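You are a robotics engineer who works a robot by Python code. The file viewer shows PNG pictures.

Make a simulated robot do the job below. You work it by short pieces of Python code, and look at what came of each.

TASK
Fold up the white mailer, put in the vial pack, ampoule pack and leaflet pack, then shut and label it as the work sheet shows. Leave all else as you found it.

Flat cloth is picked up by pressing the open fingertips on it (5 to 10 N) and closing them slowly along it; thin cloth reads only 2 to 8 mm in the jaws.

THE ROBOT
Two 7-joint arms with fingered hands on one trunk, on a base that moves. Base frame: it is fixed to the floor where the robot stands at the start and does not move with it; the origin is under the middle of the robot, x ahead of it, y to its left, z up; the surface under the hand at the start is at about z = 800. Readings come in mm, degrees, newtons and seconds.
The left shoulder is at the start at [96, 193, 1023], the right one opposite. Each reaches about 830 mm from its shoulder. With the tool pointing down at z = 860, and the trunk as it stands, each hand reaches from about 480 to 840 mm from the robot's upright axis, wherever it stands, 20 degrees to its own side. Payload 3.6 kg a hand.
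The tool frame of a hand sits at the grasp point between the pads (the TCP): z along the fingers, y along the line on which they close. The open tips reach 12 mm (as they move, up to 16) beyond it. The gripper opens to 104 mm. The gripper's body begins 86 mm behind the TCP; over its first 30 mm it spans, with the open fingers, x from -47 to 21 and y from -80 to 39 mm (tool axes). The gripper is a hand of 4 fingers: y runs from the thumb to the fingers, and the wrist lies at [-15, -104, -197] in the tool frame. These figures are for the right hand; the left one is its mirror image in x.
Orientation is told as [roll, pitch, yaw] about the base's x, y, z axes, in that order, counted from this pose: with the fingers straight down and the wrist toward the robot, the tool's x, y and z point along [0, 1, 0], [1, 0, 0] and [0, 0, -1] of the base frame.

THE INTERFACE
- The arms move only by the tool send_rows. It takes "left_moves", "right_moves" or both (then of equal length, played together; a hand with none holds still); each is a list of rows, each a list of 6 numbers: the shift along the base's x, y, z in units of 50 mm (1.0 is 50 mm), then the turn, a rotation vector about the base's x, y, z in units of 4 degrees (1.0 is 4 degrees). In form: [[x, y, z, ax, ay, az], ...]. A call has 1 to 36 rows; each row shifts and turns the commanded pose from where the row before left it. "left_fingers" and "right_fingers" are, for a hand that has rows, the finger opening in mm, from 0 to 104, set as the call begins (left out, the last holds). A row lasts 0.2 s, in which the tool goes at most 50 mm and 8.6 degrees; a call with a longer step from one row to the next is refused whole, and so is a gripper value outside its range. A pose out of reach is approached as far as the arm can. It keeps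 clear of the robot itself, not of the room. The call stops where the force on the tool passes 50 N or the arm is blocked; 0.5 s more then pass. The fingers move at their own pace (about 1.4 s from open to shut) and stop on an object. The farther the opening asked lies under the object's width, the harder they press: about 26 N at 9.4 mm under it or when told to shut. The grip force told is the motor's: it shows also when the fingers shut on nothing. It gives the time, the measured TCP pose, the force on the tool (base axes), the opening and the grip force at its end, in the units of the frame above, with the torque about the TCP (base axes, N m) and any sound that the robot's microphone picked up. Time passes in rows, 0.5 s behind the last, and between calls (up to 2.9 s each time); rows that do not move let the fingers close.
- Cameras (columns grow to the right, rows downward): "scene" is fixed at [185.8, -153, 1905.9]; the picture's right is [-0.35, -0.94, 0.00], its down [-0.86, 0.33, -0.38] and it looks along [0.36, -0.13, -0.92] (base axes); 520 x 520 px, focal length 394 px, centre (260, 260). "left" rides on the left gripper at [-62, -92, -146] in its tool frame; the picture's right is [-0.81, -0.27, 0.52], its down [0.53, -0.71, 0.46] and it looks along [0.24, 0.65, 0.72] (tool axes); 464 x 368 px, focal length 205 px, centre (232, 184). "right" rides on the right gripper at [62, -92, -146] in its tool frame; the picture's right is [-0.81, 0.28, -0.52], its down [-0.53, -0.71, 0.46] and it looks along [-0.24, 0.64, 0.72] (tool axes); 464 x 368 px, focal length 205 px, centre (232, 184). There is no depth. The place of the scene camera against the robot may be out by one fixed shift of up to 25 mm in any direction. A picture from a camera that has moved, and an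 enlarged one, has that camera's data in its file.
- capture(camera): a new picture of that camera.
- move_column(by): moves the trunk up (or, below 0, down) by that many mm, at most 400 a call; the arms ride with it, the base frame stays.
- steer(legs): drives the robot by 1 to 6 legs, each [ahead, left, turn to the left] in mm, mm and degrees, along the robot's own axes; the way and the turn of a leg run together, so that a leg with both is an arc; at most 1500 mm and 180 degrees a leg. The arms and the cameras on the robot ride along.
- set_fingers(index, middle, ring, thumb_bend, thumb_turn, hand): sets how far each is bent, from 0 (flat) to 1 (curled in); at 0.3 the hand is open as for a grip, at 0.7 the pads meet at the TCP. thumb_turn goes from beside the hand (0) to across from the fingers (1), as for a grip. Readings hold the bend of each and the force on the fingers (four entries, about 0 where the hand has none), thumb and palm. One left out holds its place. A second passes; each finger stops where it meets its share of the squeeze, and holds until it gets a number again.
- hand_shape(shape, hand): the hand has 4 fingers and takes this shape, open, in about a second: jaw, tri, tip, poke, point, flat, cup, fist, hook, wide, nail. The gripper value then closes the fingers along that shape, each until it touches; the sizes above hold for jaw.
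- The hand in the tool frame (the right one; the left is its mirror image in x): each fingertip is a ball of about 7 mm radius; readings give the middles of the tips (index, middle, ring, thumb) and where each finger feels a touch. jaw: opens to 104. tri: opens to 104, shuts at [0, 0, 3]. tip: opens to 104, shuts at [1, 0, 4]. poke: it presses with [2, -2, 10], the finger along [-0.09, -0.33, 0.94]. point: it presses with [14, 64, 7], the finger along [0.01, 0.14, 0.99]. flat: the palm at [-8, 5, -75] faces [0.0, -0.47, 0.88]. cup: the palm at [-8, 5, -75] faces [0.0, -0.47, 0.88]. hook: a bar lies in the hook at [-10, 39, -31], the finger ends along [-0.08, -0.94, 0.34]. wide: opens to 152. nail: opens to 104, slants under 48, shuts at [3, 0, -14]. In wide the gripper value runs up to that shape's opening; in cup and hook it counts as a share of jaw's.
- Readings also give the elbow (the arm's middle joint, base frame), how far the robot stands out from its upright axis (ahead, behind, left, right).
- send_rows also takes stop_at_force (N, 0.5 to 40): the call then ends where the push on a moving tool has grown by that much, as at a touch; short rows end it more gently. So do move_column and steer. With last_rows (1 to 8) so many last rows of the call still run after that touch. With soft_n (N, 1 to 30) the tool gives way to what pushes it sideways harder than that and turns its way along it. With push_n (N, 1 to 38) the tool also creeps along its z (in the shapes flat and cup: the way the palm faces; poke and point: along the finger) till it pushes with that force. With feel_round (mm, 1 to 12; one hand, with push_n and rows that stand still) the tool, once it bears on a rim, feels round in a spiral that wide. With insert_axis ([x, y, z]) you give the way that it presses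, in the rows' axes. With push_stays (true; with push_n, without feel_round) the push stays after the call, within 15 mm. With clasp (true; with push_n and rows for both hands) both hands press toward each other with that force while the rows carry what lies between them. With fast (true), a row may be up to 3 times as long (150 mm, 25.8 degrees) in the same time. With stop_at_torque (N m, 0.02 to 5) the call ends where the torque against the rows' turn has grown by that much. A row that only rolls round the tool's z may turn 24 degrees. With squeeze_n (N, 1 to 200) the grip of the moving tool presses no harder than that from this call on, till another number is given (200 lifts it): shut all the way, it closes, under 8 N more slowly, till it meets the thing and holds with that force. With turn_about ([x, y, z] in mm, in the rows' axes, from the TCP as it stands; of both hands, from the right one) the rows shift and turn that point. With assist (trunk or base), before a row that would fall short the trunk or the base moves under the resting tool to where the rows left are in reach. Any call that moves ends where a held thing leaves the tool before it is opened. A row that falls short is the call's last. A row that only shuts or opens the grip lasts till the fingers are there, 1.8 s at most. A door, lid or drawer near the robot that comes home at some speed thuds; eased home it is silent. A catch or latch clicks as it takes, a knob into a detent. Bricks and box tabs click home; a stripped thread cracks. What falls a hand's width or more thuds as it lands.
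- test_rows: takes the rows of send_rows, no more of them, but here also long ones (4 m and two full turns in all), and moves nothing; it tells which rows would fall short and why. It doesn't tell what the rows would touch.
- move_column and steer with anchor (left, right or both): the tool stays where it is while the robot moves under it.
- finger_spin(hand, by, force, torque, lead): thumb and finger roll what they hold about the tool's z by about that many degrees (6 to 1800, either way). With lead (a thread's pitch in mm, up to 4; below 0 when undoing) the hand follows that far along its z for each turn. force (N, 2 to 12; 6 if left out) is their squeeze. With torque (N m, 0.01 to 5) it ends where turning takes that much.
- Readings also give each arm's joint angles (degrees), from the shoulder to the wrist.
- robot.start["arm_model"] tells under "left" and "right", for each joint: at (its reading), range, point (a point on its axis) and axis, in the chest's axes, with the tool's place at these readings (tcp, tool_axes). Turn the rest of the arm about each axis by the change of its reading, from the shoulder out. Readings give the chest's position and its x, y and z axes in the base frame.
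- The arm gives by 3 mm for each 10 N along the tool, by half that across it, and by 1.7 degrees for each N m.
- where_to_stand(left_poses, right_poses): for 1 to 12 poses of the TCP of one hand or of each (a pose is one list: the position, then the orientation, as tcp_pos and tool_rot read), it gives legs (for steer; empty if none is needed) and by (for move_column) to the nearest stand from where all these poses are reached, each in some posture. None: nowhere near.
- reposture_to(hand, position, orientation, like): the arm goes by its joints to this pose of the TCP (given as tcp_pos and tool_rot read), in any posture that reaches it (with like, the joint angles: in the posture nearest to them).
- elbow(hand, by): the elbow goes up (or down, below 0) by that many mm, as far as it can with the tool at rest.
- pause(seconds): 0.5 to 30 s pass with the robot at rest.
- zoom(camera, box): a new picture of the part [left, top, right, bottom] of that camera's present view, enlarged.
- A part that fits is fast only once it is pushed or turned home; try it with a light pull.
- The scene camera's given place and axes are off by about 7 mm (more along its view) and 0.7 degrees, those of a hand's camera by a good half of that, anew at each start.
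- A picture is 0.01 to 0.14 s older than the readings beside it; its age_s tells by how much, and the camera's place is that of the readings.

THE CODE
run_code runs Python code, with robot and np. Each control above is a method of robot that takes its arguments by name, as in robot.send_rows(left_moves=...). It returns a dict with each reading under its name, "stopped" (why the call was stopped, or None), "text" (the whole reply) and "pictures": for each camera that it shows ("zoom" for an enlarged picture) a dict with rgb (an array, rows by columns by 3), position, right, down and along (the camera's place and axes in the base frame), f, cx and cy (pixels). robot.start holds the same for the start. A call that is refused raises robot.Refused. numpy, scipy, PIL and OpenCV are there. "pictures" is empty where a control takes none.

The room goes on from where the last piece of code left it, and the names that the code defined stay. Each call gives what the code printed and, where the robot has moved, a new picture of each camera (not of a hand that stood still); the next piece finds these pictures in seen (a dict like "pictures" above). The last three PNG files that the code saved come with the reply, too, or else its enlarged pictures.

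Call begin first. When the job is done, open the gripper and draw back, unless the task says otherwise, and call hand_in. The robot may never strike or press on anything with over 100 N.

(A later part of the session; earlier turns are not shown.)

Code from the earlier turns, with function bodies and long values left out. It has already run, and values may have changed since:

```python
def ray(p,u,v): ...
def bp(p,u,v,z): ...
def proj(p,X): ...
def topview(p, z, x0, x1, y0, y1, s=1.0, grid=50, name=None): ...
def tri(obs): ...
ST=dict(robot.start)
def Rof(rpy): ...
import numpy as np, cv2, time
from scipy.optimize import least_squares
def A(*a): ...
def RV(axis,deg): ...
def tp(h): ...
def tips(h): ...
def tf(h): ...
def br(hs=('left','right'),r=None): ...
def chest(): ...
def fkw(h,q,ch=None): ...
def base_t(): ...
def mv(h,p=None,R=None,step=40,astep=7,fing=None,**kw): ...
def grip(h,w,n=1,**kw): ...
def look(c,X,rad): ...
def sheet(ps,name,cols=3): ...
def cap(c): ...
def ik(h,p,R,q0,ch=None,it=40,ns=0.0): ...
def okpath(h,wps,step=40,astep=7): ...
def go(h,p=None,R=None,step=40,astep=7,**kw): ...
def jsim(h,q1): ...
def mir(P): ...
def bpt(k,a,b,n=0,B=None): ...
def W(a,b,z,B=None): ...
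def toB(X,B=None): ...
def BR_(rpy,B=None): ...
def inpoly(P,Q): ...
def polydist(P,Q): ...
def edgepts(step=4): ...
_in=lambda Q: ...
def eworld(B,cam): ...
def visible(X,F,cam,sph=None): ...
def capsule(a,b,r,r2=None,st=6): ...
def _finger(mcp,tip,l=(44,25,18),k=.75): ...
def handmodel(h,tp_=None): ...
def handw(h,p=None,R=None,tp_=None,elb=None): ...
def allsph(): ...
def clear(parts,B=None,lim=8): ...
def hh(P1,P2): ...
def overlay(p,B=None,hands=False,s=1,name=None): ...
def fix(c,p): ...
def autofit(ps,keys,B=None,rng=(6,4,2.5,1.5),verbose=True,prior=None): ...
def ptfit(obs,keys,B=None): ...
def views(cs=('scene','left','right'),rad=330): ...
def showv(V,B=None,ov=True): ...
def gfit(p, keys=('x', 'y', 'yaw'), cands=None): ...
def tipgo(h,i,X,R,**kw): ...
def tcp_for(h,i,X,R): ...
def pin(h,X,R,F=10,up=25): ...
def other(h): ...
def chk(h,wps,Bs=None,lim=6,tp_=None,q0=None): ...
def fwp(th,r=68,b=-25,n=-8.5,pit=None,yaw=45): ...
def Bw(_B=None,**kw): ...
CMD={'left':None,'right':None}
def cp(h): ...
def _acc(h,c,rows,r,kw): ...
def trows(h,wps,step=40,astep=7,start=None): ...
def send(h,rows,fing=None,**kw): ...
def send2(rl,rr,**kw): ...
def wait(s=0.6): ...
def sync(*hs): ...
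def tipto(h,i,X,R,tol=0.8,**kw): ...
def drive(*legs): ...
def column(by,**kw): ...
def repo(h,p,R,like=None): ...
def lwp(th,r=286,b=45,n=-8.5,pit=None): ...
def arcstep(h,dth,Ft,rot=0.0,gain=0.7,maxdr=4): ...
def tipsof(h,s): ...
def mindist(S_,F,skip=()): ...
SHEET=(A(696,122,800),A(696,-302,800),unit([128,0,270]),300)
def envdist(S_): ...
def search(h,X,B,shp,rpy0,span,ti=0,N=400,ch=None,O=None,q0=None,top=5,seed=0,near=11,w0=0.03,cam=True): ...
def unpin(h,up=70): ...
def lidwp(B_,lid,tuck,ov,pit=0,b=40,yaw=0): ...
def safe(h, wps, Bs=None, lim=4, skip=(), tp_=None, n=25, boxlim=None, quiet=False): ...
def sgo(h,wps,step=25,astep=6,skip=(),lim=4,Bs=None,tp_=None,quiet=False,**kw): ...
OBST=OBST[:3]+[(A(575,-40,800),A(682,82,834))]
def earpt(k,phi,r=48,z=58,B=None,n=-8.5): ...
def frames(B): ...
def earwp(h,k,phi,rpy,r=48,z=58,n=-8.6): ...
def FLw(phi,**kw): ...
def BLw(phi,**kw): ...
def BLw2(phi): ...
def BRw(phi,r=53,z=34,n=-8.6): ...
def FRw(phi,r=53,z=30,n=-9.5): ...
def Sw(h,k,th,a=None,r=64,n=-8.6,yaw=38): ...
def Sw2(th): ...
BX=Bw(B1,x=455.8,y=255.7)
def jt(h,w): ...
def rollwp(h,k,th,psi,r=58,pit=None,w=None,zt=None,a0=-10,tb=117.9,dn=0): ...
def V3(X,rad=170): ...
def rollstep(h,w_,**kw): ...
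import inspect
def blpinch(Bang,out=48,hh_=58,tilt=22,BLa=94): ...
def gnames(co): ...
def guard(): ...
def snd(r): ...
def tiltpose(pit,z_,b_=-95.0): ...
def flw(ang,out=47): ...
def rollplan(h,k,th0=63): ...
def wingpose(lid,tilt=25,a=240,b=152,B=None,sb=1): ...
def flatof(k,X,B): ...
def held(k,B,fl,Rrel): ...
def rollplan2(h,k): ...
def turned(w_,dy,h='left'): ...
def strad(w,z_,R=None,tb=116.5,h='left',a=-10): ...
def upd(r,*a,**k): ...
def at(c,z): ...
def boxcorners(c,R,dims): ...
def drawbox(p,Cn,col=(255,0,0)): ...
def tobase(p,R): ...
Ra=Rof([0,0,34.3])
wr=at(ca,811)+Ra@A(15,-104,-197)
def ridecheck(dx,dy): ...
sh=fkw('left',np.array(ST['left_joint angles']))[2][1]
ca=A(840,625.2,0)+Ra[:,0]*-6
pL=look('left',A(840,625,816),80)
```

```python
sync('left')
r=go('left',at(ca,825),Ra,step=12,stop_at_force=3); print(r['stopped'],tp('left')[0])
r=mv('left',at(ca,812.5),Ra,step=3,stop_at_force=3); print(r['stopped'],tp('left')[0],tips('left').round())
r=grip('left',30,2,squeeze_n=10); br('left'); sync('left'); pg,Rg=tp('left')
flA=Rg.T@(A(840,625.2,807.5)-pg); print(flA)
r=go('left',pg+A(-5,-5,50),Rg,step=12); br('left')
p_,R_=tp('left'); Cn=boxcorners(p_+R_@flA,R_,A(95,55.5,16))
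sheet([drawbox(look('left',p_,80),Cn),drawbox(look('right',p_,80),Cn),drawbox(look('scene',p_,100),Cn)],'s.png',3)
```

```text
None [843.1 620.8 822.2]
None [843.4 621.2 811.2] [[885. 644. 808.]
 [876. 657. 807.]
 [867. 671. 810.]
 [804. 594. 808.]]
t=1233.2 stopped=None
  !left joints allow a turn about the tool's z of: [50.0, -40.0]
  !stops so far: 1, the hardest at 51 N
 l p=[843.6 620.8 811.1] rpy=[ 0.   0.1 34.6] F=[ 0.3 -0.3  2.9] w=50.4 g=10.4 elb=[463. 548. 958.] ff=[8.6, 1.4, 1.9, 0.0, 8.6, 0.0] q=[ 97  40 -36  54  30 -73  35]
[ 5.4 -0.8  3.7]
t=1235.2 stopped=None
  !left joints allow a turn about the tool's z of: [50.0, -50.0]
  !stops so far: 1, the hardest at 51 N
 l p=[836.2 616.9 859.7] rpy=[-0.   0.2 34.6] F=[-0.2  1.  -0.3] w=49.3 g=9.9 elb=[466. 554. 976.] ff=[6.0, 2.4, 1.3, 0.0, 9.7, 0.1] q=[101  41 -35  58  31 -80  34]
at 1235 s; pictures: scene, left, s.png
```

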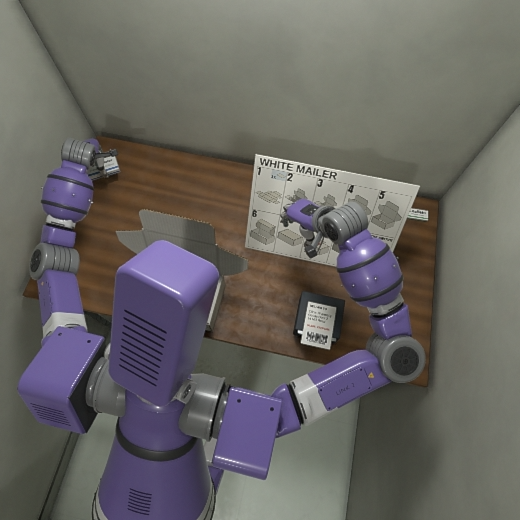

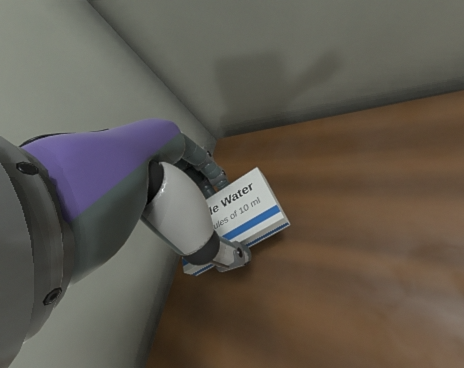

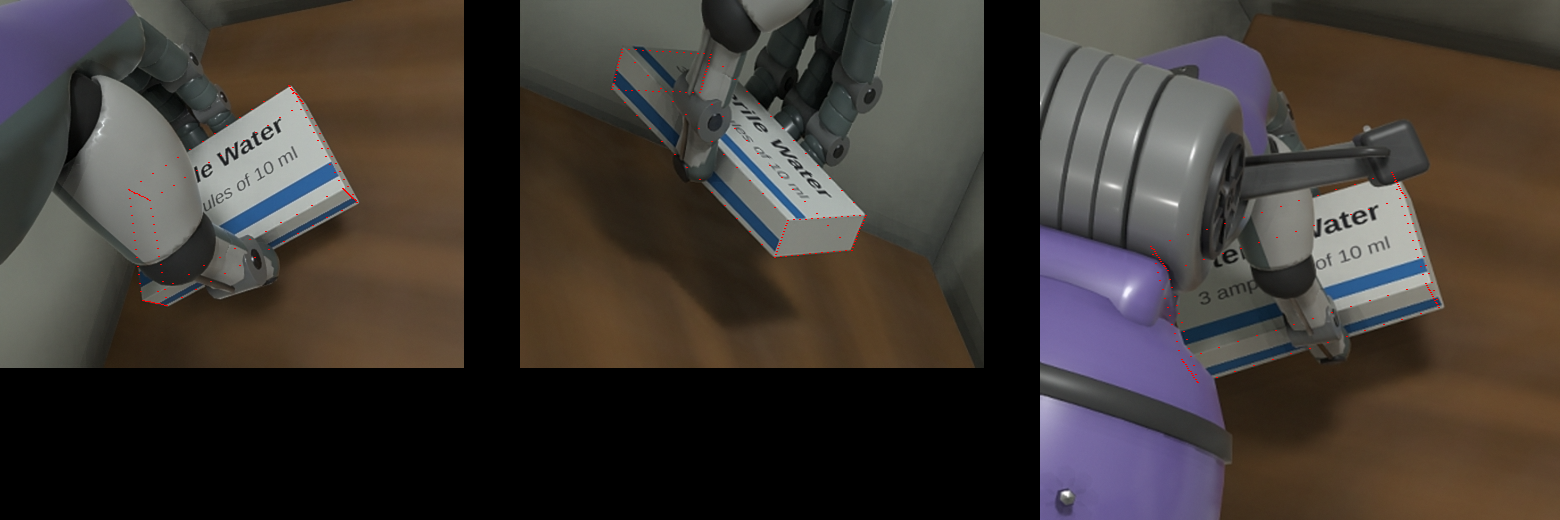

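```python
r=sgo('left',[(A(810,590,940),Rof([0,0,25]))],lim=5,step=20); br('left')
ridecheck(-210,-30)
r=drive([-210,-30,0]); br('left'); br('right')
Rl=BR_([0,0,0])
wps=[(A(500,540,945),Rof([0,0,10])),(W(0,150,140),Rl),(W(8,-8,135),Rl)]
r=sgo('left',wps,lim=5,step=25); br('left')
V=V3(W(0,0,60),200); p_,R_=tp('left'); Cn=boxcorners(p_+R_@flA,R_,A(95,55.5,16)); Cv=boxcorners(A(507.8,253,819.3),np.eye(3),A(61,100,32))
B2=autofit(V,['x','y','yaw','lid'],BX,rng=(6,4,2.5,1.5)); showv([drawbox(drawbox(v,Cn,(0,255,0)),Cv,(255,255,0)) for v in V],B2)
```

```text
left near: {} q_end [105  46 -34  71  39 -90  28]
t=1236.7 stopped=None
  !left joints allow a turn about the tool's z of: [60.0, -70.0]
  !stops so far: 1, the hardest at 51 N
 l p=[806.9 589.5 937.6] rpy=[ 0.   0.3 24.7] F=[ 0.5 -0.3 -0.2] w=49.3 g=10.1 elb=[453. 572. 995.] ff=[6.0, 2.4, 1.3, 0.0, 9.7, 0.1] q=[104  46 -34  71  39 -90  28]
left {}
right {}
base (array([-64.6, 140. ]), 0.0) None
t=1238.6 stopped=None
  !stops so far: 1, the hardest at 51 N
 l p=[603.8 560.1 938.7] rpy=[ 0.   0.1 24.9] F=[ 0.   1.1 -0.7] w=48.9 g=9.8 elb=[248. 548. 998.] ff=[6.2, 2.6, 1.3, 0.0, 10.1, 0.0] q=[104  46 -33  71  39 -90  28]
t=1238.6 stopped=None
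  !stops so far: 1, the hardest at 51 N
 r p=[ 470.2  -53.7 1008.8] rpy=[-0.2  0.2 49.9] F=[-0.5  0.  -0.7] w=61.0 g=0.1 elb=[ 211. -303. 1080.] ff=[0.0, 0.0, 0.0, 0.1, 0.0, 0.0] q=[129  58 -67 101 101 -79  -5]
left near: {} q_end [ 112   37  -58  112   53 -100   61]
t=1242.7 stopped=None
  !left joints allow a turn about the tool's z of: [160.0, -140.0]
  !stops so far: 1, the hardest at 51 N
 l p=[498.6 250.8 935.6] rpy=[0.1 0.3 0.3] F=[-0.  -0.7 -0.9] w=49.3 g=10.1 elb=[285. 492. 990.] ff=[6.5, 2.2, 1.2, 0.0, 9.8, 0.0] q=[ 107   35  -52  112   50 -104   58]
fit {'x': 490.7, 'y': 257.4, 'yaw': 0.1, 'lid': -14.2} n 721 med 0.39
at 1243 s; pictures: scene, right, left, v0.png, v1.png, v2.png
```

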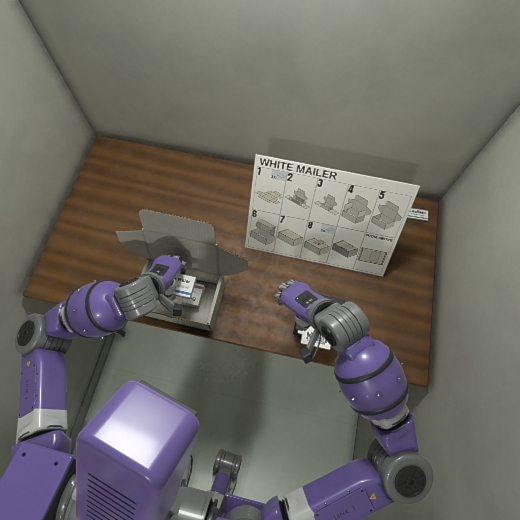

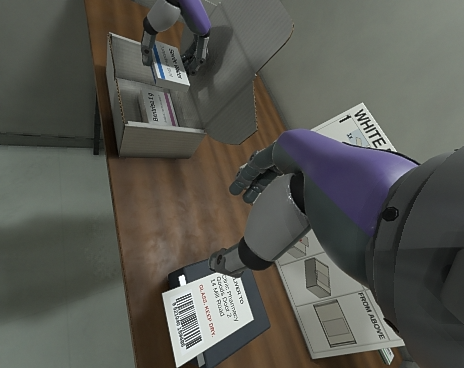

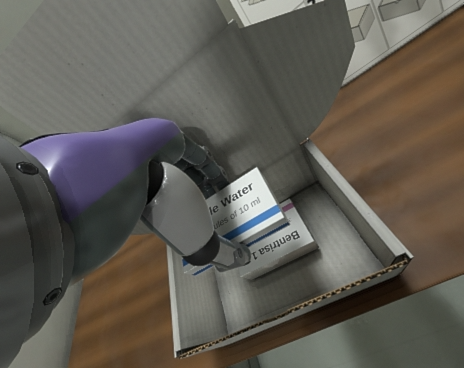

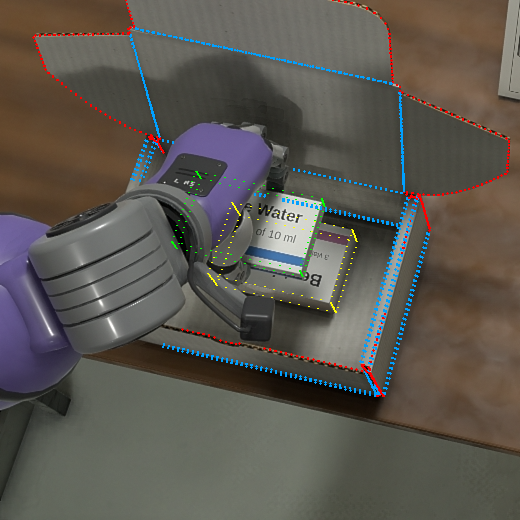

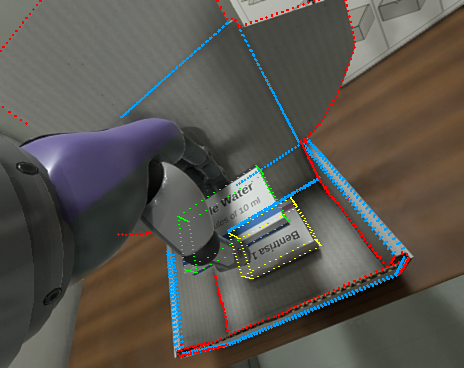

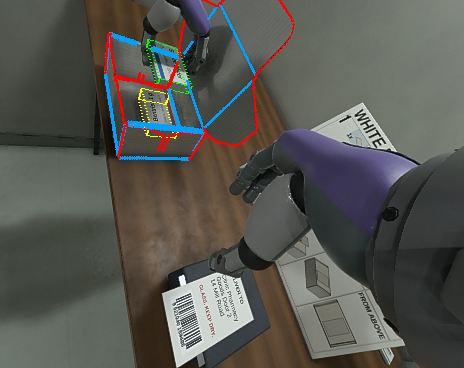

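```python
BX.update({k:B2[k] for k in ['x','y','yaw','lid']})
OBST[:]=[o for o in OBST if o[0][0] not in (477,785)]
for a_ in (6,10,14): chk('left',[(W(a_,-9,45),Rl)],lim=14,tp_=jt('left',64))
```

```text
0 err0 [ 98  38 -59 115  42 -94  61] elb [266. 506. 951.] {'index-B': 0.9, 'index-lid': 4.0, 'middle-B': 2.7, 'middle-lid': 4.5, 'ring-B': 1.9, 'ring-lid': 2.3} (196, 'cam', 'index')
0 err0 [ 98  38 -59 114  42 -94  61] elb [267. 505. 951.] {'index-B': -3.1, 'index-lid': 0.4, 'middle-B': -1.3, 'middle-lid': 1.2, 'ring-B': -2.1, 'ring-lid': -1.5} (194, 'cam', 'index')
0 err0 [ 99  37 -59 113  41 -93  60] elb [268. 503. 951.] {'index-B': -7.1, 'index-lid': -3.2, 'middle-B': -5.3, 'middle-lid': -2.7, 'ring-B': -6.1, 'ring-lid': -4.9} (192, 'cam', 'index')
at 1243 s; pictures: none, as the robot has not moved
```

```python
r=go('left',W(3,-9,60),Rl,step=12,stop_at_force=4); print(r['stopped'],tf('left'),toB(tp('left')[0]))
r=mv('left',W(3,-9,39),Rl,step=2,stop_at_force=2.5); print(r['stopped'],toB(tp('left')[0]),tf('left'))
r=grip('left',64,2); sync('left'); br('left')
p_,R_=tp('left')
r=go('left',p_+A(0,0,30),R_,step=6,stop_at_force=4); print(r['stopped'])
r=go('left',W(-5,-9,135),Rl,step=15); 
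r=sgo('left',[(W(-20,200,150),BR_([0,0,-10]))],lim=5)
pS=look('scene',W(0,0,30),140); topview(pS,851.3,410,570,140,380,s=2.5,grid=20,name='t.png')
sheet([look('left',W(0,0,40),110),look('right',W(0,0,40),110)],'s.png',2)
```

```text
None [ 0.4 -0.4  0.2] [ 3.  -8.4 61.1]
stopped in row 10 (left hand): the force on the tool changed by as much as was asked; the commanded pose now lies on the row's line, as far along as the tool got [ 1.8 -8.3 44.7] [0.4 0.1 0.4]
t=1250.8 stopped=None
  !stops so far: 1, the hardest at 51 N
 l p=[495.4 249.6 847.5] rpy=[0.  0.1 0.3] F=[-0.9  0.4  1.5] w=65.8 g=0.1 elb=[266. 507. 944.] ff=[0.0, 1.4, 0.0, 0.0, 0.1, 0.0] q=[ 97  38 -57 115  41 -95  60]
None
left near: {} q_end [104  72 -48 111  76 -80  25]
at 1256 s; pictures: scene, left, t.png, s.png
```

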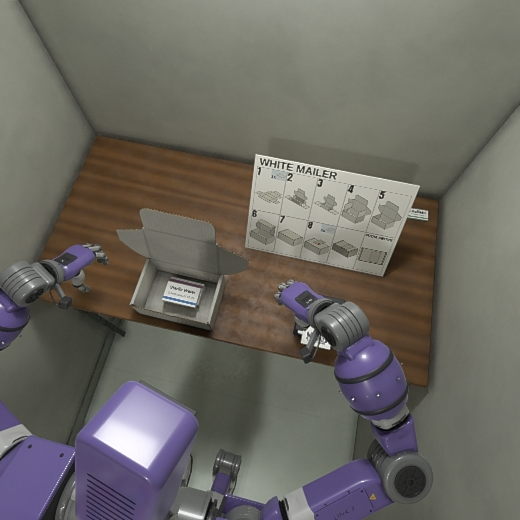

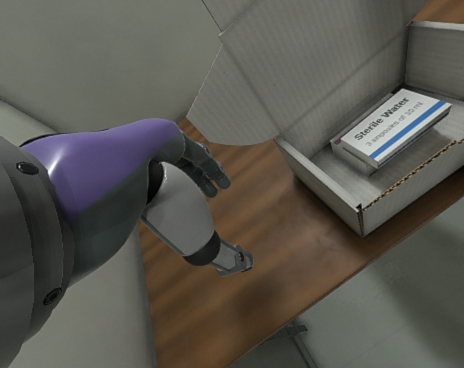

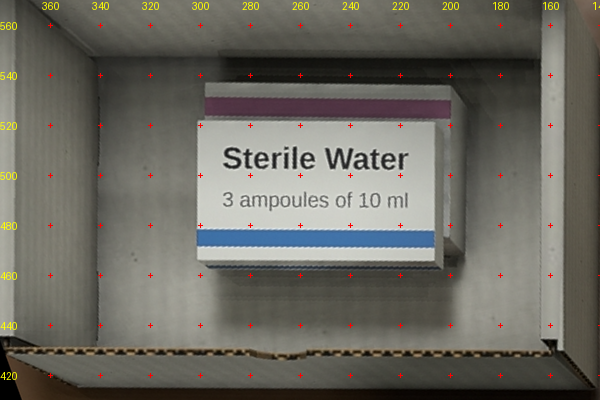

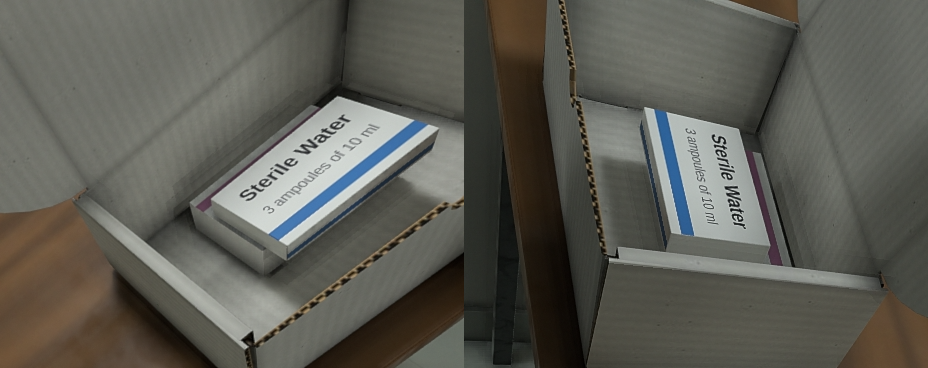

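```python
OBST.append((A(466,203,801),A(539,303,852)))
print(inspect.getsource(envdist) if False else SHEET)
r=sgo('left',[(A(440,470,1080),Rof([0,-45,-15])),(A(450,430,1260),Rof([0,-85,-20]))],lim=8); br('left')
r=sgo('right',[(A(480,-200,1010),Rof([0,-25,15])),(A(560,-300,1010),Rof([0,-45,-5]))],lim=8); br('right')
pR=look('right',A(900,-370,830),170); pS=look('scene',A(900,-370,830),130)
sheet([pR,pS],'s.png',2)
```

```text
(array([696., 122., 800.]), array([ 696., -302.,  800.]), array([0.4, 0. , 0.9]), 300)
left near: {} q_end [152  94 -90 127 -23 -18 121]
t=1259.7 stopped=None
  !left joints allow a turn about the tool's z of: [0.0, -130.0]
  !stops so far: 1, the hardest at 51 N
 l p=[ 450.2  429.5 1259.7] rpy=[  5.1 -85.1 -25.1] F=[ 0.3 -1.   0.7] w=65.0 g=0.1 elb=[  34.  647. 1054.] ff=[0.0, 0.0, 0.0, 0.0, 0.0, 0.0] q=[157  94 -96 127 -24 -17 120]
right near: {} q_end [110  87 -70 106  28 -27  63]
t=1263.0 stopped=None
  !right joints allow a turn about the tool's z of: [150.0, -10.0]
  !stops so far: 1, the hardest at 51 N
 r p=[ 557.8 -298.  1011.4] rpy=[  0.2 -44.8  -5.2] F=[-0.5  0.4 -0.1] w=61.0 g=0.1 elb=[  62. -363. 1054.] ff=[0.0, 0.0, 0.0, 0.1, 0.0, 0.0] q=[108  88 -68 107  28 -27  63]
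at 1263 s; pictures: scene, right, left, s.png
```

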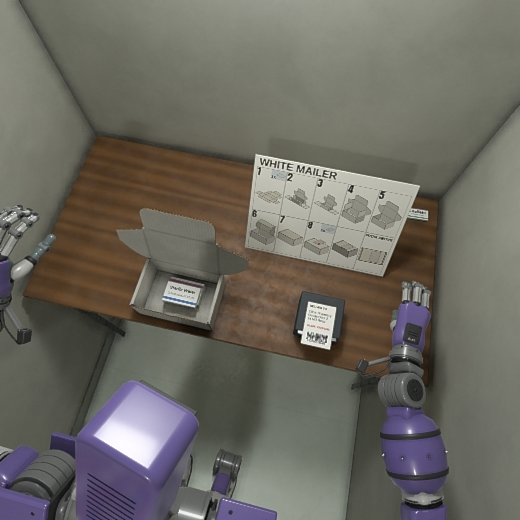

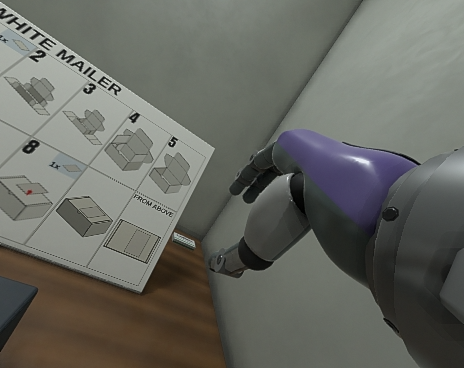

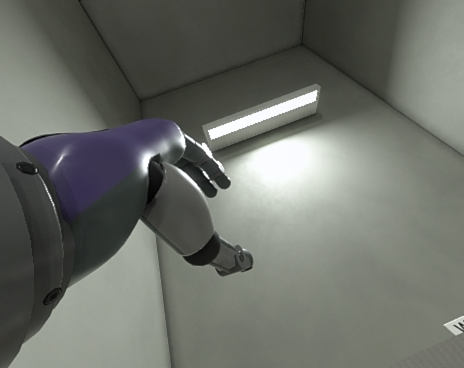

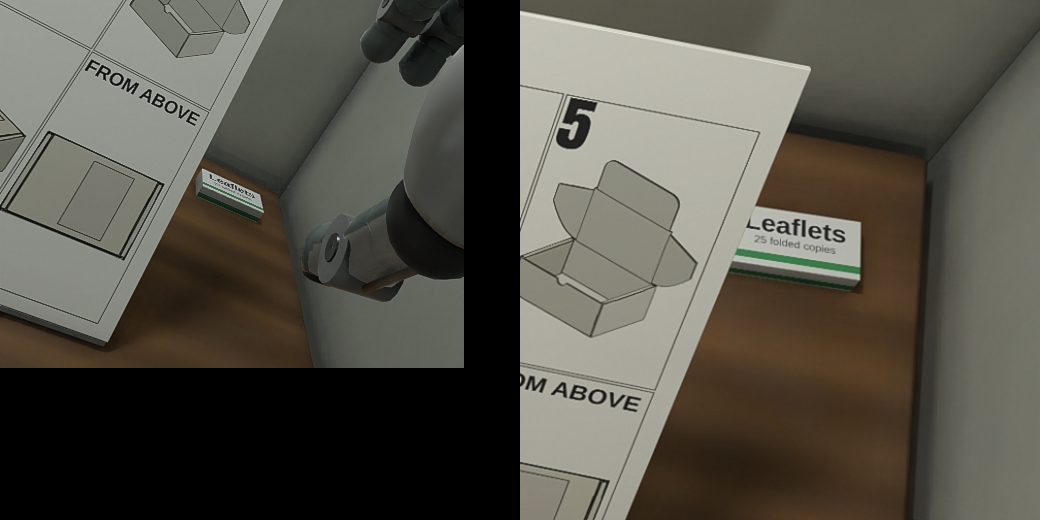

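```python
pR2=look('right',A(925,-378,810),65); pS2=look('scene',A(925,-378,810),65)
sheet([pR2,pS2],'s.png',2)
def tr(obs):
    X_=tri(obs); return X_
print('sheet corner',tr([(cap('right'),(214.5,148)),(cap('scene'),(419.5,185))]))
print('table corner',tr([(pR,(279,194)),(pS,(406,157))]))
pRf=cap('right'); pSf=cap('scene')
print('wall corner',bp(pS,406,160,800),bp(pS,412,180,800),bp(pS,394,500,800),bp(pR,281,196,800),bp(pR,314,365,800))
topview(pS,800,640,1040,-500,-260,s=2,grid=20,name='t.png')
```

```text
sheet corner [ 845.4 -295.4 1068.2]
table corner [ 997.3 -447.3  801.8]
wall corner [ 996.8 -447.4  800. ] [ 985.4 -451.2  800. ] [ 800.7 -453.4  800. ] [ 999.1 -452.1  800. ] [ 748.6 -450.8  800. ]
at 1263 s; pictures: s.png, t.png
```

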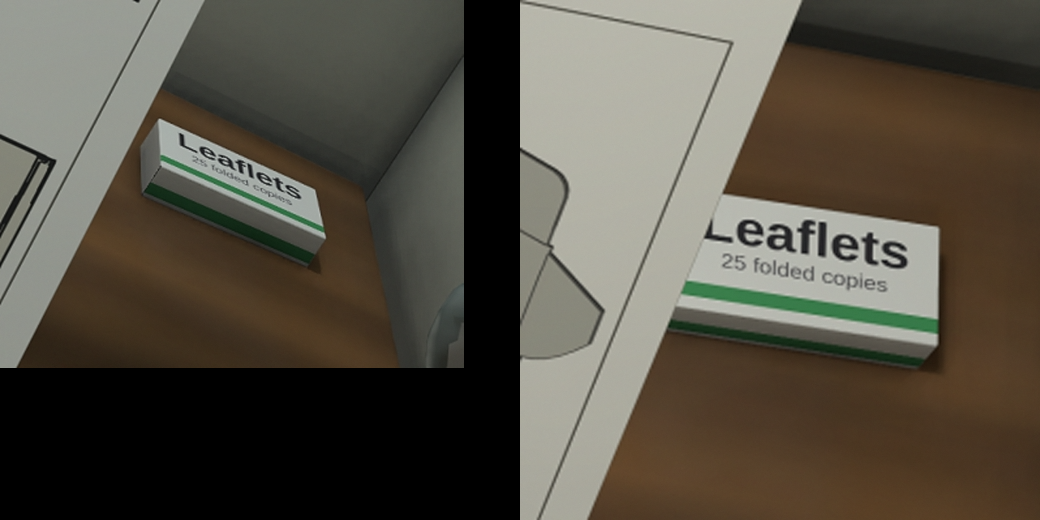

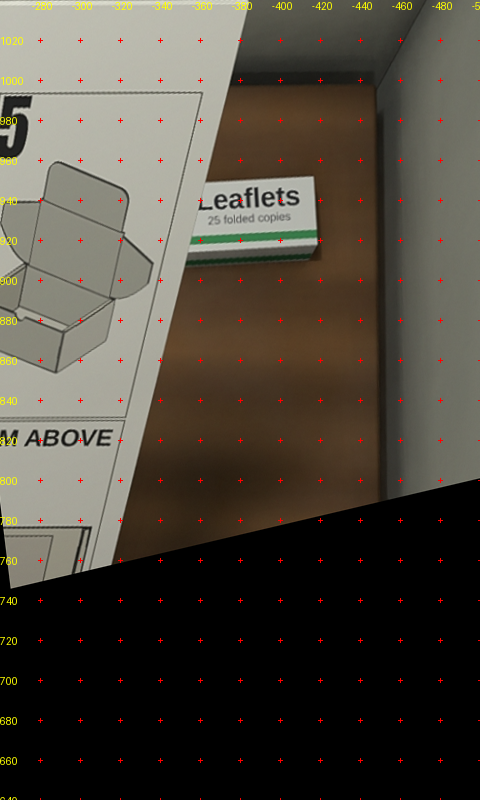

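```python
print(tri([(pR2,(317,188)),(pS2,(419,226))]),tri([(pR2,(326,235)),(pS2,(418,344))]),tri([(pR2,(309,265)),(pS2,(399,368))]))
def fitpack(obs,x0):
    def rs(x):
        c=A(x[0],x[1],799.3+x[5]/2); Rz=RV(A(0,0,1),x[2]); out=[]
        for p,uv,(i,j,k) in obs: out+=list(np.ravel(proj(p,c+Rz@(A(i,j,k)*x[3:6]/2)))[:2]-np.array(uv))
        return out
    s=least_squares(rs,x0); print(s.x.round(1),np.round(s.fun,1)); return s.x
xl=fitpack([(pR2,(159,119),(1,1,1)),(pR2,(317,188),(1,-1,1)),(pR2,(326,235),(-1,-1,1)),(pR2,(161,165),(-1,1,1)),(pR2,(309,265),(-1,-1,-1)),(pR2,(142,192),(-1,1,-1)),(pS2,(419,226),(1,-1,1)),(pS2,(418,344),(-1,-1,1)),(pS2,(399,368),(-1,-1,-1))],[925,-378,2,34,70,15.])
print('sheet bottom corner',bp(pR,107,346,800), bp(pSf,385,277,800))
O_,U_=SHEET[1],SHEET[2]
for p,uv in((pRf,(214.5,148)),(pSf,(419.5,185))):
    o=np.array(p['position']); dr=ray(p,*uv); dr=dr[1] if isinstance(dr,tuple) else dr; n_=np.cross(U_,[0,1,0]); print(o+dr*((O_-o)@n_)/(dr@n_))
```

```text
[ 941.6 -410.8  815.9] [ 908.2 -412.3  816.1] [ 908.1 -412.9  803.5]
[ 926.3 -380.     2.4   32.8   66.6   14. ] [ 0.7  0.3  0.7  4.6  1.3  4.7 -0.  -0.6 -3.   6.6 -3.1  5.8  2.3 -1.9 -0.4 -4.8 -4.  -2.5]
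sheet bottom corner [ 698.7 -300.1  800. ] [ 695.9 -307.3  800. ]
[ 822.7 -291.2 1067.3]
[ 831.9 -290.  1086.6]
at 1263 s; pictures: none, as the robot has not moved
```

```python
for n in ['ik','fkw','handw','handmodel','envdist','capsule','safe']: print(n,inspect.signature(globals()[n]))
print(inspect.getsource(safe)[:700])
c0,Rc0=chest(); b0,hd0=base_t()
def chest_at(d,l,hd,dz=0):
    Rz=RV(A(0,0,1),hd-hd0); return (A(d,l,dz)+Rz@(c0-A(b0[0],b0[1],0)),Rz@Rc0)
for pt in (A(800,-445,1000),A(800,-330,1000),A(790,-250,1000),A(900,-250,1000),A(1000,-250,1000),A(830,-250,1100)): print(pt,envdist(np.r_[pt,0][None]))
```

```text
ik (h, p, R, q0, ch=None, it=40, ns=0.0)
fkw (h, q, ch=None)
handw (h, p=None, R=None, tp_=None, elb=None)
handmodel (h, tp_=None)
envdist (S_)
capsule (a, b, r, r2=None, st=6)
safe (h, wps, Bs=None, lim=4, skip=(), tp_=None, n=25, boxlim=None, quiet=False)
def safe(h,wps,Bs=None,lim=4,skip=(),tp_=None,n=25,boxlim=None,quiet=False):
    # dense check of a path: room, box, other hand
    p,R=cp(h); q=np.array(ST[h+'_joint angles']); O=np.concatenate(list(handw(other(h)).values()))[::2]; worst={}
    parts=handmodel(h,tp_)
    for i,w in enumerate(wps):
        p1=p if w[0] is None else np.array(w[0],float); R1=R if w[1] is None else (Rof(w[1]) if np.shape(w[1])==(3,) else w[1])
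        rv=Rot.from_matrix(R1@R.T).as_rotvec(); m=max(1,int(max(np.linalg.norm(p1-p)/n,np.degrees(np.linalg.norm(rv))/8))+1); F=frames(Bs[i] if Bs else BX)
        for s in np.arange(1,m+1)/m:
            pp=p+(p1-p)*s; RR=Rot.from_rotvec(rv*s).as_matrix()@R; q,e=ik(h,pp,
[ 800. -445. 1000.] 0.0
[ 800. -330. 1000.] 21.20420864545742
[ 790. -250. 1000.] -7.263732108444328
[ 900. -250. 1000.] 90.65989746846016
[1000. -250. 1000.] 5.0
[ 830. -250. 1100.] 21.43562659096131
at 1263 s; pictures: none, as the robot has not moved
```

```python
def armclear(h,p,R,ch,q0,tp_=None):
    q,e=ik(h,p,R,q0,ch=ch,ns=4); pts=fkw(h,q,ch)[2]; el=pts[3]; wr_=pts[5]
    parts=handmodel(h,tp_); P={k:np.c_[p+v[:,:3]@R.T,v[:,3]] for k,v in parts.items()}
    P['fore']=np.r_[capsule(wr_,wr_+(el-wr_)*.35,48,70,12),capsule(wr_+(el-wr_)*.35,el,70,60,12)]; P['up']=capsule(el,pts[1],78,70,30)
    return q,e,el,np.linalg.norm(wr_-pts[1]),{k:round(float(envdist(P[k]))) for k in('palm','wrist','cam','fore','up') if k in P}
out=[]
for d_ in (130,150):
  for l_ in (-20,-60,-100):
    for hd in (10,20,30):
      for dz in (0,):
        Rg=Rof([0,-4,0]); q,e,el,dist,cl=armclear('right',A(925,-373,812),Rg,chest_at(d_,l_,hd,dz),np.array([105,30,-60,50,50,-70,30.]))
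        if e<1: print(d_,l_,hd,dz,round(dist),q.round().astype(int),el.round(),cl)
```

```text
130 -20 10 0 593 [108  41 -51  31  64 -52  -7] [ 522. -336. 1001.] {'palm': 24, 'wrist': 9, 'cam': 9, 'fore': 5, 'up': 31}
130 -20 20 0 576 [ 98  60 -49  46  69 -52   0] [ 519. -359.  995.] {'palm': 24, 'wrist': 9, 'cam': 9, 'fore': -3, 'up': 8}
130 -20 30 0 566 [ 86  78 -49  52  82 -47   1] [ 519. -362. 1016.] {'palm': 24, 'wrist': 9, 'cam': 9, 'fore': -4, 'up': 5}
130 -60 10 0 582 [106  42 -53  42  60 -54   4] [ 518. -380.  991.] {'palm': 24, 'wrist': 9, 'cam': 9, 'fore': -10, 'up': -13}
130 -60 20 0 562 [ 97  60 -50  54  64 -53   9] [ 518. -399.  991.] {'palm': 24, 'wrist': 9, 'cam': 9, 'fore': -17, 'up': -32}
130 -60 30 0 549 [ 86  78 -50  60  75 -47  12] [ 518. -403. 1016.] {'palm': 24, 'wrist': 9, 'cam': 9, 'fore': -18, 'up': -36}
130 -100 10 0 572 [105  41 -55  48  56 -55  13] [ 519. -415.  986.] {'palm': 24, 'wrist': 9, 'cam': 9, 'fore': -30, 'up': -48}
130 -100 20 0 550 [ 97  59 -52  59  59 -55  18] [ 521. -433.  988.] {'palm': 24, 'wrist': 9, 'cam': 9, 'fore': -48, 'up': -66}
130 -100 30 0 536 [ 87  77 -50  66  68 -49  21] [ 522. -439. 1013.] {'palm': 24, 'wrist': 9, 'cam': 9, 'fore': -54, 'up': -72}
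150 -20 10 0 575 [103  48 -52  46  63 -54   2] [ 518. -370.  989.] {'palm': 24, 'wrist': 9, 'cam': 9, 'fore': -7, 'up': -3}
150 -20 20 0 557 [ 94  66 -49  56  69 -52   6] [ 518. -383.  996.] {'palm': 24, 'wrist': 9, 'cam': 9, 'fore': -11, 'up': -16}
150 -20 30 0 548 [ 82  84 -51  60  84 -43   7] [ 519. -382. 1031.] {'palm': 24, 'wrist': 9, 'cam': 9, 'fore': -11, 'up': -15}
150 -60 10 0 562 [102  48 -53  53  59 -55  11] [ 519. -408.  984.] {'palm': 24, 'wrist': 9, 'cam': 9, 'fore': -23, 'up': -41}
150 -60 20 0 543 [ 93  65 -50  63  64 -53  15] [ 520. -421.  993.] {'palm': 24, 'wrist': 9, 'cam': 9, 'fore': -36, 'up': -54}
150 -60 30 0 531 [ 82  84 -51  68  76 -45  18] [ 521. -421. 1030.] {'palm': 24, 'wrist': 9, 'cam': 9, 'fore': -36, 'up': -54}
150 -100 10 0 553 [102  46 -55  58  55 -57  19] [ 523. -440.  980.] {'palm': 24, 'wrist': 9, 'cam': 9, 'fore': -55, 'up': -73}
150 -100 20 0 531 [ 94  64 -52  68  59 -55  23] [ 525. -453.  989.] {'palm': 24, 'wrist': 9, 'cam': 9, 'fore': -68, 'up': -86}
150 -100 30 0 517 [ 83  82 -51  73  69 -48  26] [ 527. -455. 1025.] {'palm': 24, 'wrist': 9, 'cam': 9, 'fore': -70, 'up': -88}
at 1263 s; pictures: none, as the robot has not moved
```

```python
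out=[]
for d_ in (135,155,175):
  for l_ in (0,25,50,75,100):
    for hd in (10,20,30):
      for yw,rl in ((0,0),(-6,0),(0,-5)):
        Rg=Rof([rl,-4,yw]); q,e,el,dist,cl=armclear('right',A(925,-373,812),Rg,chest_at(d_,l_,hd),np.array([105,40,-55,40,60,-55,0.]))
        if e<1: out.append((min(cl['wrist']+8,cl['fore']+8,cl['up']),d_,l_,hd,yw,rl,round(dist),q.round().astype(int),el.round(),cl))
out.sort(key=lambda t:-t[0])
for o in out[:22]: print(*o)
```

```text
17 135 0 10 0 0 596 [109  42 -50  29  66 -52 -11] [ 526. -320. 1004.] {'palm': 24, 'wrist': 9, 'cam': 9, 'fore': 9, 'up': 47}
17 135 0 20 -6 0 573 [ 97  62 -49  47  65 -52   7] [ 518. -346.  996.] {'palm': 28, 'wrist': 19, 'cam': 16, 'fore': 9, 'up': 21}
17 135 0 30 -6 0 564 [ 84  80 -48  53  78 -46   9] [ 519. -348. 1019.] {'palm': 28, 'wrist': 19, 'cam': 16, 'fore': 9, 'up': 19}
17 135 25 20 0 0 590 [101  60 -46  35  73 -52 -13] [ 528. -310. 1002.] {'palm': 24, 'wrist': 9, 'cam': 9, 'fore': 9, 'up': 57}
17 135 25 30 0 0 583 [ 86  77 -45  41  87 -48 -12] [ 528. -313. 1015.] {'palm': 24, 'wrist': 9, 'cam': 9, 'fore': 9, 'up': 54}
17 155 50 20 0 0 584 [ 96  65 -45  40  77 -52 -13] [ 529. -308. 1001.] {'palm': 24, 'wrist': 9, 'cam': 9, 'fore': 9, 'up': 59}
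17 155 50 30 0 0 579 [ 81  82 -46  44  96 -46 -15] [ 530. -307. 1025.] {'palm': 24, 'wrist': 9, 'cam': 9, 'fore': 9, 'up': 60}
17 175 50 10 0 0 580 [101  54 -48  43  70 -54  -9] [ 525. -325.  992.] {'palm': 24, 'wrist': 9, 'cam': 9, 'fore': 9, 'up': 42}
17 175 50 30 0 0 562 [ 75  89 -52  53 103 -40 -10] [ 528. -326. 1046.] {'palm': 24, 'wrist': 9, 'cam': 9, 'fore': 9, 'up': 41}
17 175 75 20 0 0 580 [ 92  70 -44  43  82 -51 -15] [ 531. -302. 1003.] {'palm': 24, 'wrist': 9, 'cam': 9, 'fore': 9, 'up': 65}
17 175 75 30 0 0 577 [ 77  87 -50  45 107 -43 -19] [ 535. -295. 1038.] {'palm': 24, 'wrist': 9, 'cam': 9, 'fore': 9, 'up': 72}
16 155 25 10 0 0 587 [105  48 -49  37  68 -53  -9] [ 524. -326.  996.] {'palm': 24, 'wrist': 9, 'cam': 9, 'fore': 8, 'up': 41}
16 155 25 20 -6 0 566 [ 93  67 -48  52  69 -51   7] [ 518. -343.  999.] {'palm': 28, 'wrist': 19, 'cam': 16, 'fore': 8, 'up': 24}
16 155 25 30 -6 0 558 [ 79  85 -50  55  85 -43   7] [ 521. -340. 1034.] {'palm': 28, 'wrist': 19, 'cam': 16, 'fore': 8, 'up': 27}
15 175 50 20 -6 0 560 [ 89  72 -47  55  74 -50   5] [ 519. -337. 1005.] {'palm': 28, 'wrist': 19, 'cam': 16, 'fore': 7, 'up': 30}
15 175 50 30 -6 0 555 [ 76  90 -53  57  95 -39   4] [ 525. -328. 1050.] {'palm': 28, 'wrist': 19, 'cam': 16, 'fore': 7, 'up': 39}
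14 135 0 10 -6 0 591 [107  43 -52  34  61 -52   2] [ 521. -327.  999.] {'palm': 28, 'wrist': 19, 'cam': 16, 'fore': 6, 'up': 40}
14 155 25 10 -6 0 581 [104  50 -51  42  62 -53   3] [ 520. -331.  993.] {'palm': 28, 'wrist': 19, 'cam': 16, 'fore': 6, 'up': 36}
14 155 50 10 0 0 598 [108  46 -48  26  71 -53 -19] [ 535. -289. 1007.] {'palm': 24, 'wrist': 9, 'cam': 9, 'fore': 6, 'up': 78}
14 175 50 10 -6 0 574 [101  55 -50  47  65 -53   3] [ 521. -329.  991.] {'palm': 28, 'wrist': 19, 'cam': 16, 'fore': 6, 'up': 38}
14 175 50 20 0 0 567 [ 90  71 -46  51  80 -50  -7] [ 523. -334. 1003.] {'palm': 24, 'wrist': 9, 'cam': 9, 'fore': 6, 'up': 33}
14 175 75 10 0 0 592 [104  52 -47  33  73 -54 -18] [ 534. -291. 1000.] {'palm': 24, 'wrist': 9, 'cam': 9, 'fore': 6, 'up': 76}
at 1263 s; pictures: none, as the robot has not moved
```

```python
r=sgo('left',[(A(450,440,1170),Rof([0,-65,-18]))],lim=8); br('left')
r=sgo('left',[(A(450,460,1080),Rof([0,-45,-18]))],lim=8); br('left')
r=sgo('left',[(A(420,490,960),Rof([0,-40,-35]))],lim=8); br('left')
```

```text
left near: {} q_end [125 100 -68 130  33 -15  69]
t=1264.5 stopped=None
  !left joints allow a turn about the tool's z of: [10.0, -130.0]
  !stops so far: 1, the hardest at 51 N
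 l p=[ 450.4  438.8 1170.7] rpy=[  0.2 -65.  -18.3] F=[-0.7 -0.1 -0.3] w=65.0 g=0.0 elb=[  -4.  648. 1068.] ff=[0.1, 0.1, 0.1, 0.0, 0.0, 0.1] q=[127 100 -70 131  33 -15  68]
left near: {} q_end [100 104 -50 128  75 -19  29]
t=1265.7 stopped=None
  !left joints allow a turn about the tool's z of: [0.0, 0.0]
  !stops so far: 1, the hardest at 51 N
 l p=[ 448.4  459.6 1079.4] rpy=[  0.2 -45.1 -18.2] F=[-0.5 -0.1  0.9] w=65.0 g=0.0 elb=[ -13.  643. 1103.] ff=[0.0, 0.0, 0.0, 0.0, 0.0, 0.0] q=[ 97 105 -49 128  74 -17  30]
left near: {} q_end [ 135  106 -100  116  147  -28  -63]
t=1267.3 stopped=None
  !left joints allow a turn about the tool's z of: [160.0, -20.0]
  !stops so far: 1, the hardest at 51 N
 l p=[421.1 489.2 961.7] rpy=[ -0.1 -40.4 -35.1] F=[1.2 0.1 0.1] w=65.0 g=0.0 elb=[ -29.  645. 1050.] ff=[0.1, 0.0, 0.0, 0.1, 0.0, 0.0] q=[131 106 -97 116 151 -28 -66]
at 1267 s; pictures: scene, left
```

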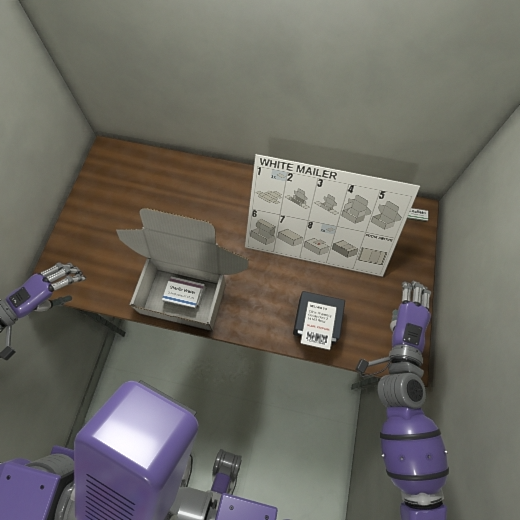

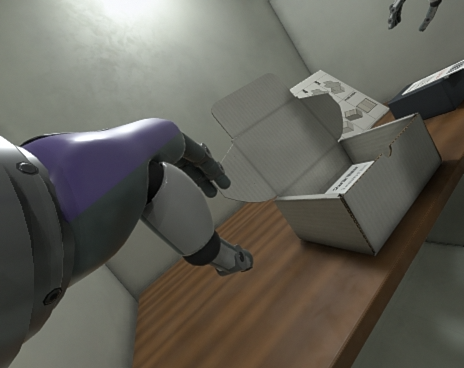

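```python
def ridecheck(dx,dy,dh=0,thr=40):
    b_,_=base_t(); b_=A(b_[0],b_[1],0)
    for h in('left','right'):
        H_=dict(handw(h)); pts=fkw(h,np.array(ST[h+'_joint angles']))[2]; H_['up']=capsule(pts[3],pts[1],78,70,30); out={}
        for s in np.linspace(0,1,9):
            Rz=RV(A(0,0,1),dh*s)
            for k,S_ in H_.items():
                S2=S_.copy(); S2[:,:3]=(S_[:,:3]-b_)@Rz.T+b_+A(dx,dy,0)*s
                for kind,d in(('env',envdist(S2)),('box',mindist(S2,frames(BX)))):
                    if d<out.get(k+'-'+kind,(1e9,))[0]: out[k+'-'+kind]=(round(float(d)),round(float(s),2))
        print(h,{k:v for k,v in out.items() if v[0]<thr})
ridecheck(0,-20,20)
```

```text
left {'palm-env': (35, 1.0), 'wrist-env': (-6, 1.0), 'fore-env': (-6, 1.0), 'up-env': (2, 0.0)}
right {'fore-env': (29, 0.0), 'up-env': (7, 0.0)}
at 1267 s; pictures: none, as the robot has not moved
```

```python
r=sgo('right',[(A(590,-200,1000),Rof([0,-25,5])),(A(630,-90,1000),Rof([0,-10,15]))],lim=6); br('right')
ridecheck(0,-105,0)
```

```text
right near: {} q_end [124  46 -65  79  71 -68  16]
t=1269.9 stopped=None
  !right joints allow a turn about the tool's z of: [110.0, -60.0]
  !stops so far: 1, the hardest at 51 N
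 r p=[ 627.   -89.6 1000.9] rpy=[ 0.2 -9.9 15. ] F=[0.4 0.1 0. ] w=60.6 g=0.1 elb=[ 258. -257. 1069.] ff=[0.0, 0.0, 0.1, 0.0, 0.0, 0.1] q=[124  46 -66  80  72 -68  17]
left {'fore-env': (25, 0.0), 'up-env': (3, 0.0)}
right {'fore-env': (28, 1.0), 'up-env': (5, 1.0)}
at 1270 s; pictures: scene, right
```

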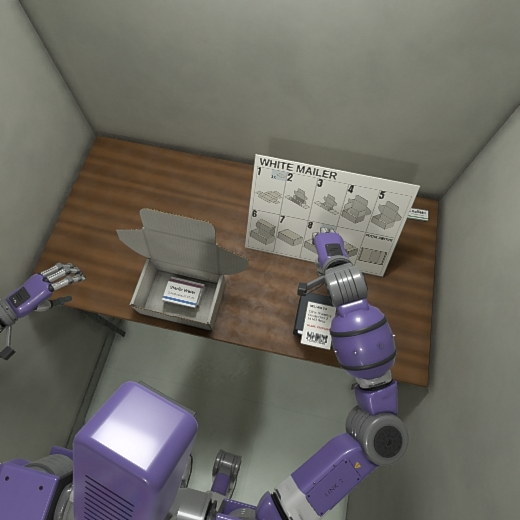

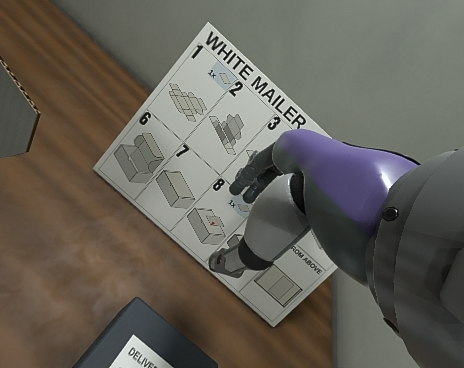

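```python
r=drive([0,-70,0]); br('left')
for tg in ([(A(450,480,970),Rof([0,-10,-20])),(A(540,520,960),Rof([0,-5,-10]))],[(A(500,500,1000),Rof([0,-25,-25])),(A(560,520,980),Rof([0,-10,-10]))]):
    print(safe('left',tg[:1],lim=8),safe('left',tg,lim=8),okpath('left',tg))
```

```text
base (array([-71.3,  69.3]), -0.5) None
t=1271.0 stopped=None
  !stops so far: 1, the hardest at 51 N
 l p=[419.5 415.2 962.8] rpy=[  0.1 -40.3 -35.1] F=[ 0.1 -0.2  0.1] w=65.0 g=0.0 elb=[ -31.  569. 1053.] ff=[0.1, 0.1, 0.0, 0.0, 0.0, 0.0] q=[131 106 -98 116 151 -27 -66]
left near: {} q_end [115  91 -65 103 100 -58  -9]
left near: {} q_end [118  72 -64  78  88 -66  -6]
True True True
left near: {} q_end [125  88 -77  90 118 -47 -31]
left near: {} q_end [129  72 -77  75  92 -60  -7]
True True True
at 1271 s; pictures: scene, right, left
```

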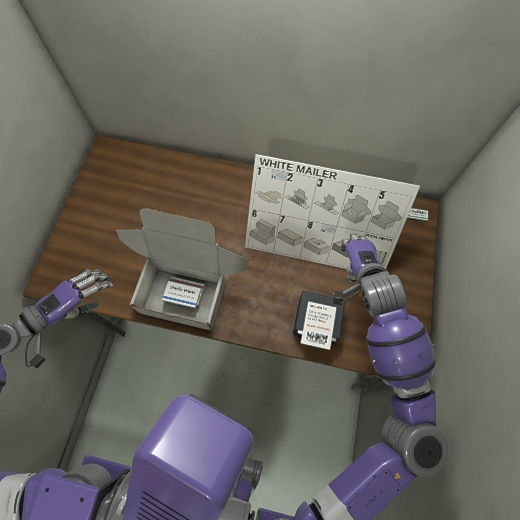

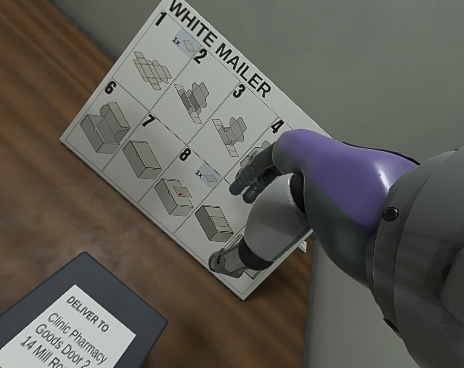

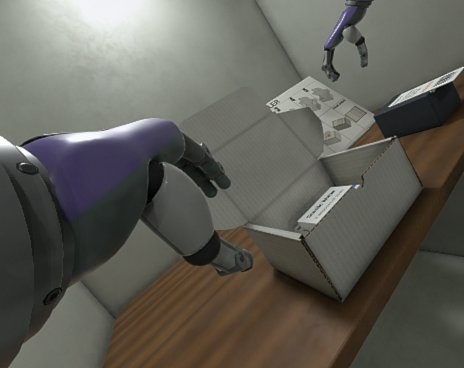

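```python
r=sgo('left',[(A(450,480,970),Rof([0,-10,-20])),(A(530,520,960),Rof([0,-5,-10]))],lim=8); br('left')
def adrive(leg,anchor):
    r=robot.steer(legs=[[float(x) for x in leg]],anchor=anchor); upd(r); CMD['left']=None; CMD['right']=None; sync('left','right'); print('base',base_t(),r['stopped']); return r
for h_,dh in (('left',20),('right',20)):
    q,e,el,dist,cl=armclear(h_,*tp(h_),chest_at(base_t()[0][0],base_t()[0][1],dh),np.array(ST[h_+'_joint angles'])); print(h_,round(e),q.round(),el.round(),round(dist),cl)
```

```text
left near: {} q_end [117  74 -64  80  88 -66  -5]
t=1273.5 stopped=None
  !left joints allow a turn about the tool's z of: [60.0, -150.0]
  !stops so far: 1, the hardest at 51 N
 l p=[531.9 519.9 959.7] rpy=[-0.3 -4.7 -9.7] F=[ 2.  -0.3  0.9] w=65.0 g=0.1 elb=[ 142.  553. 1059.] ff=[0.1, 0.1, 0.0, 0.1, 0.0, 0.0] q=[122  74 -68  80  89 -67  -4]
left 0 [125.  37. -70.  59.  86. -66. -10.] [ 139.  530. 1067.] 551 {'palm': 148, 'wrist': 121, 'cam': 188, 'fore': 108, 'up': 117}
right 0 [120.  79. -62.  93.  76. -69.  18.] [ 260. -333. 1062.] 457 {'palm': 150, 'wrist': 186, 'cam': 250, 'fore': 52, 'up': 34}
at 1273 s; pictures: scene, left
```

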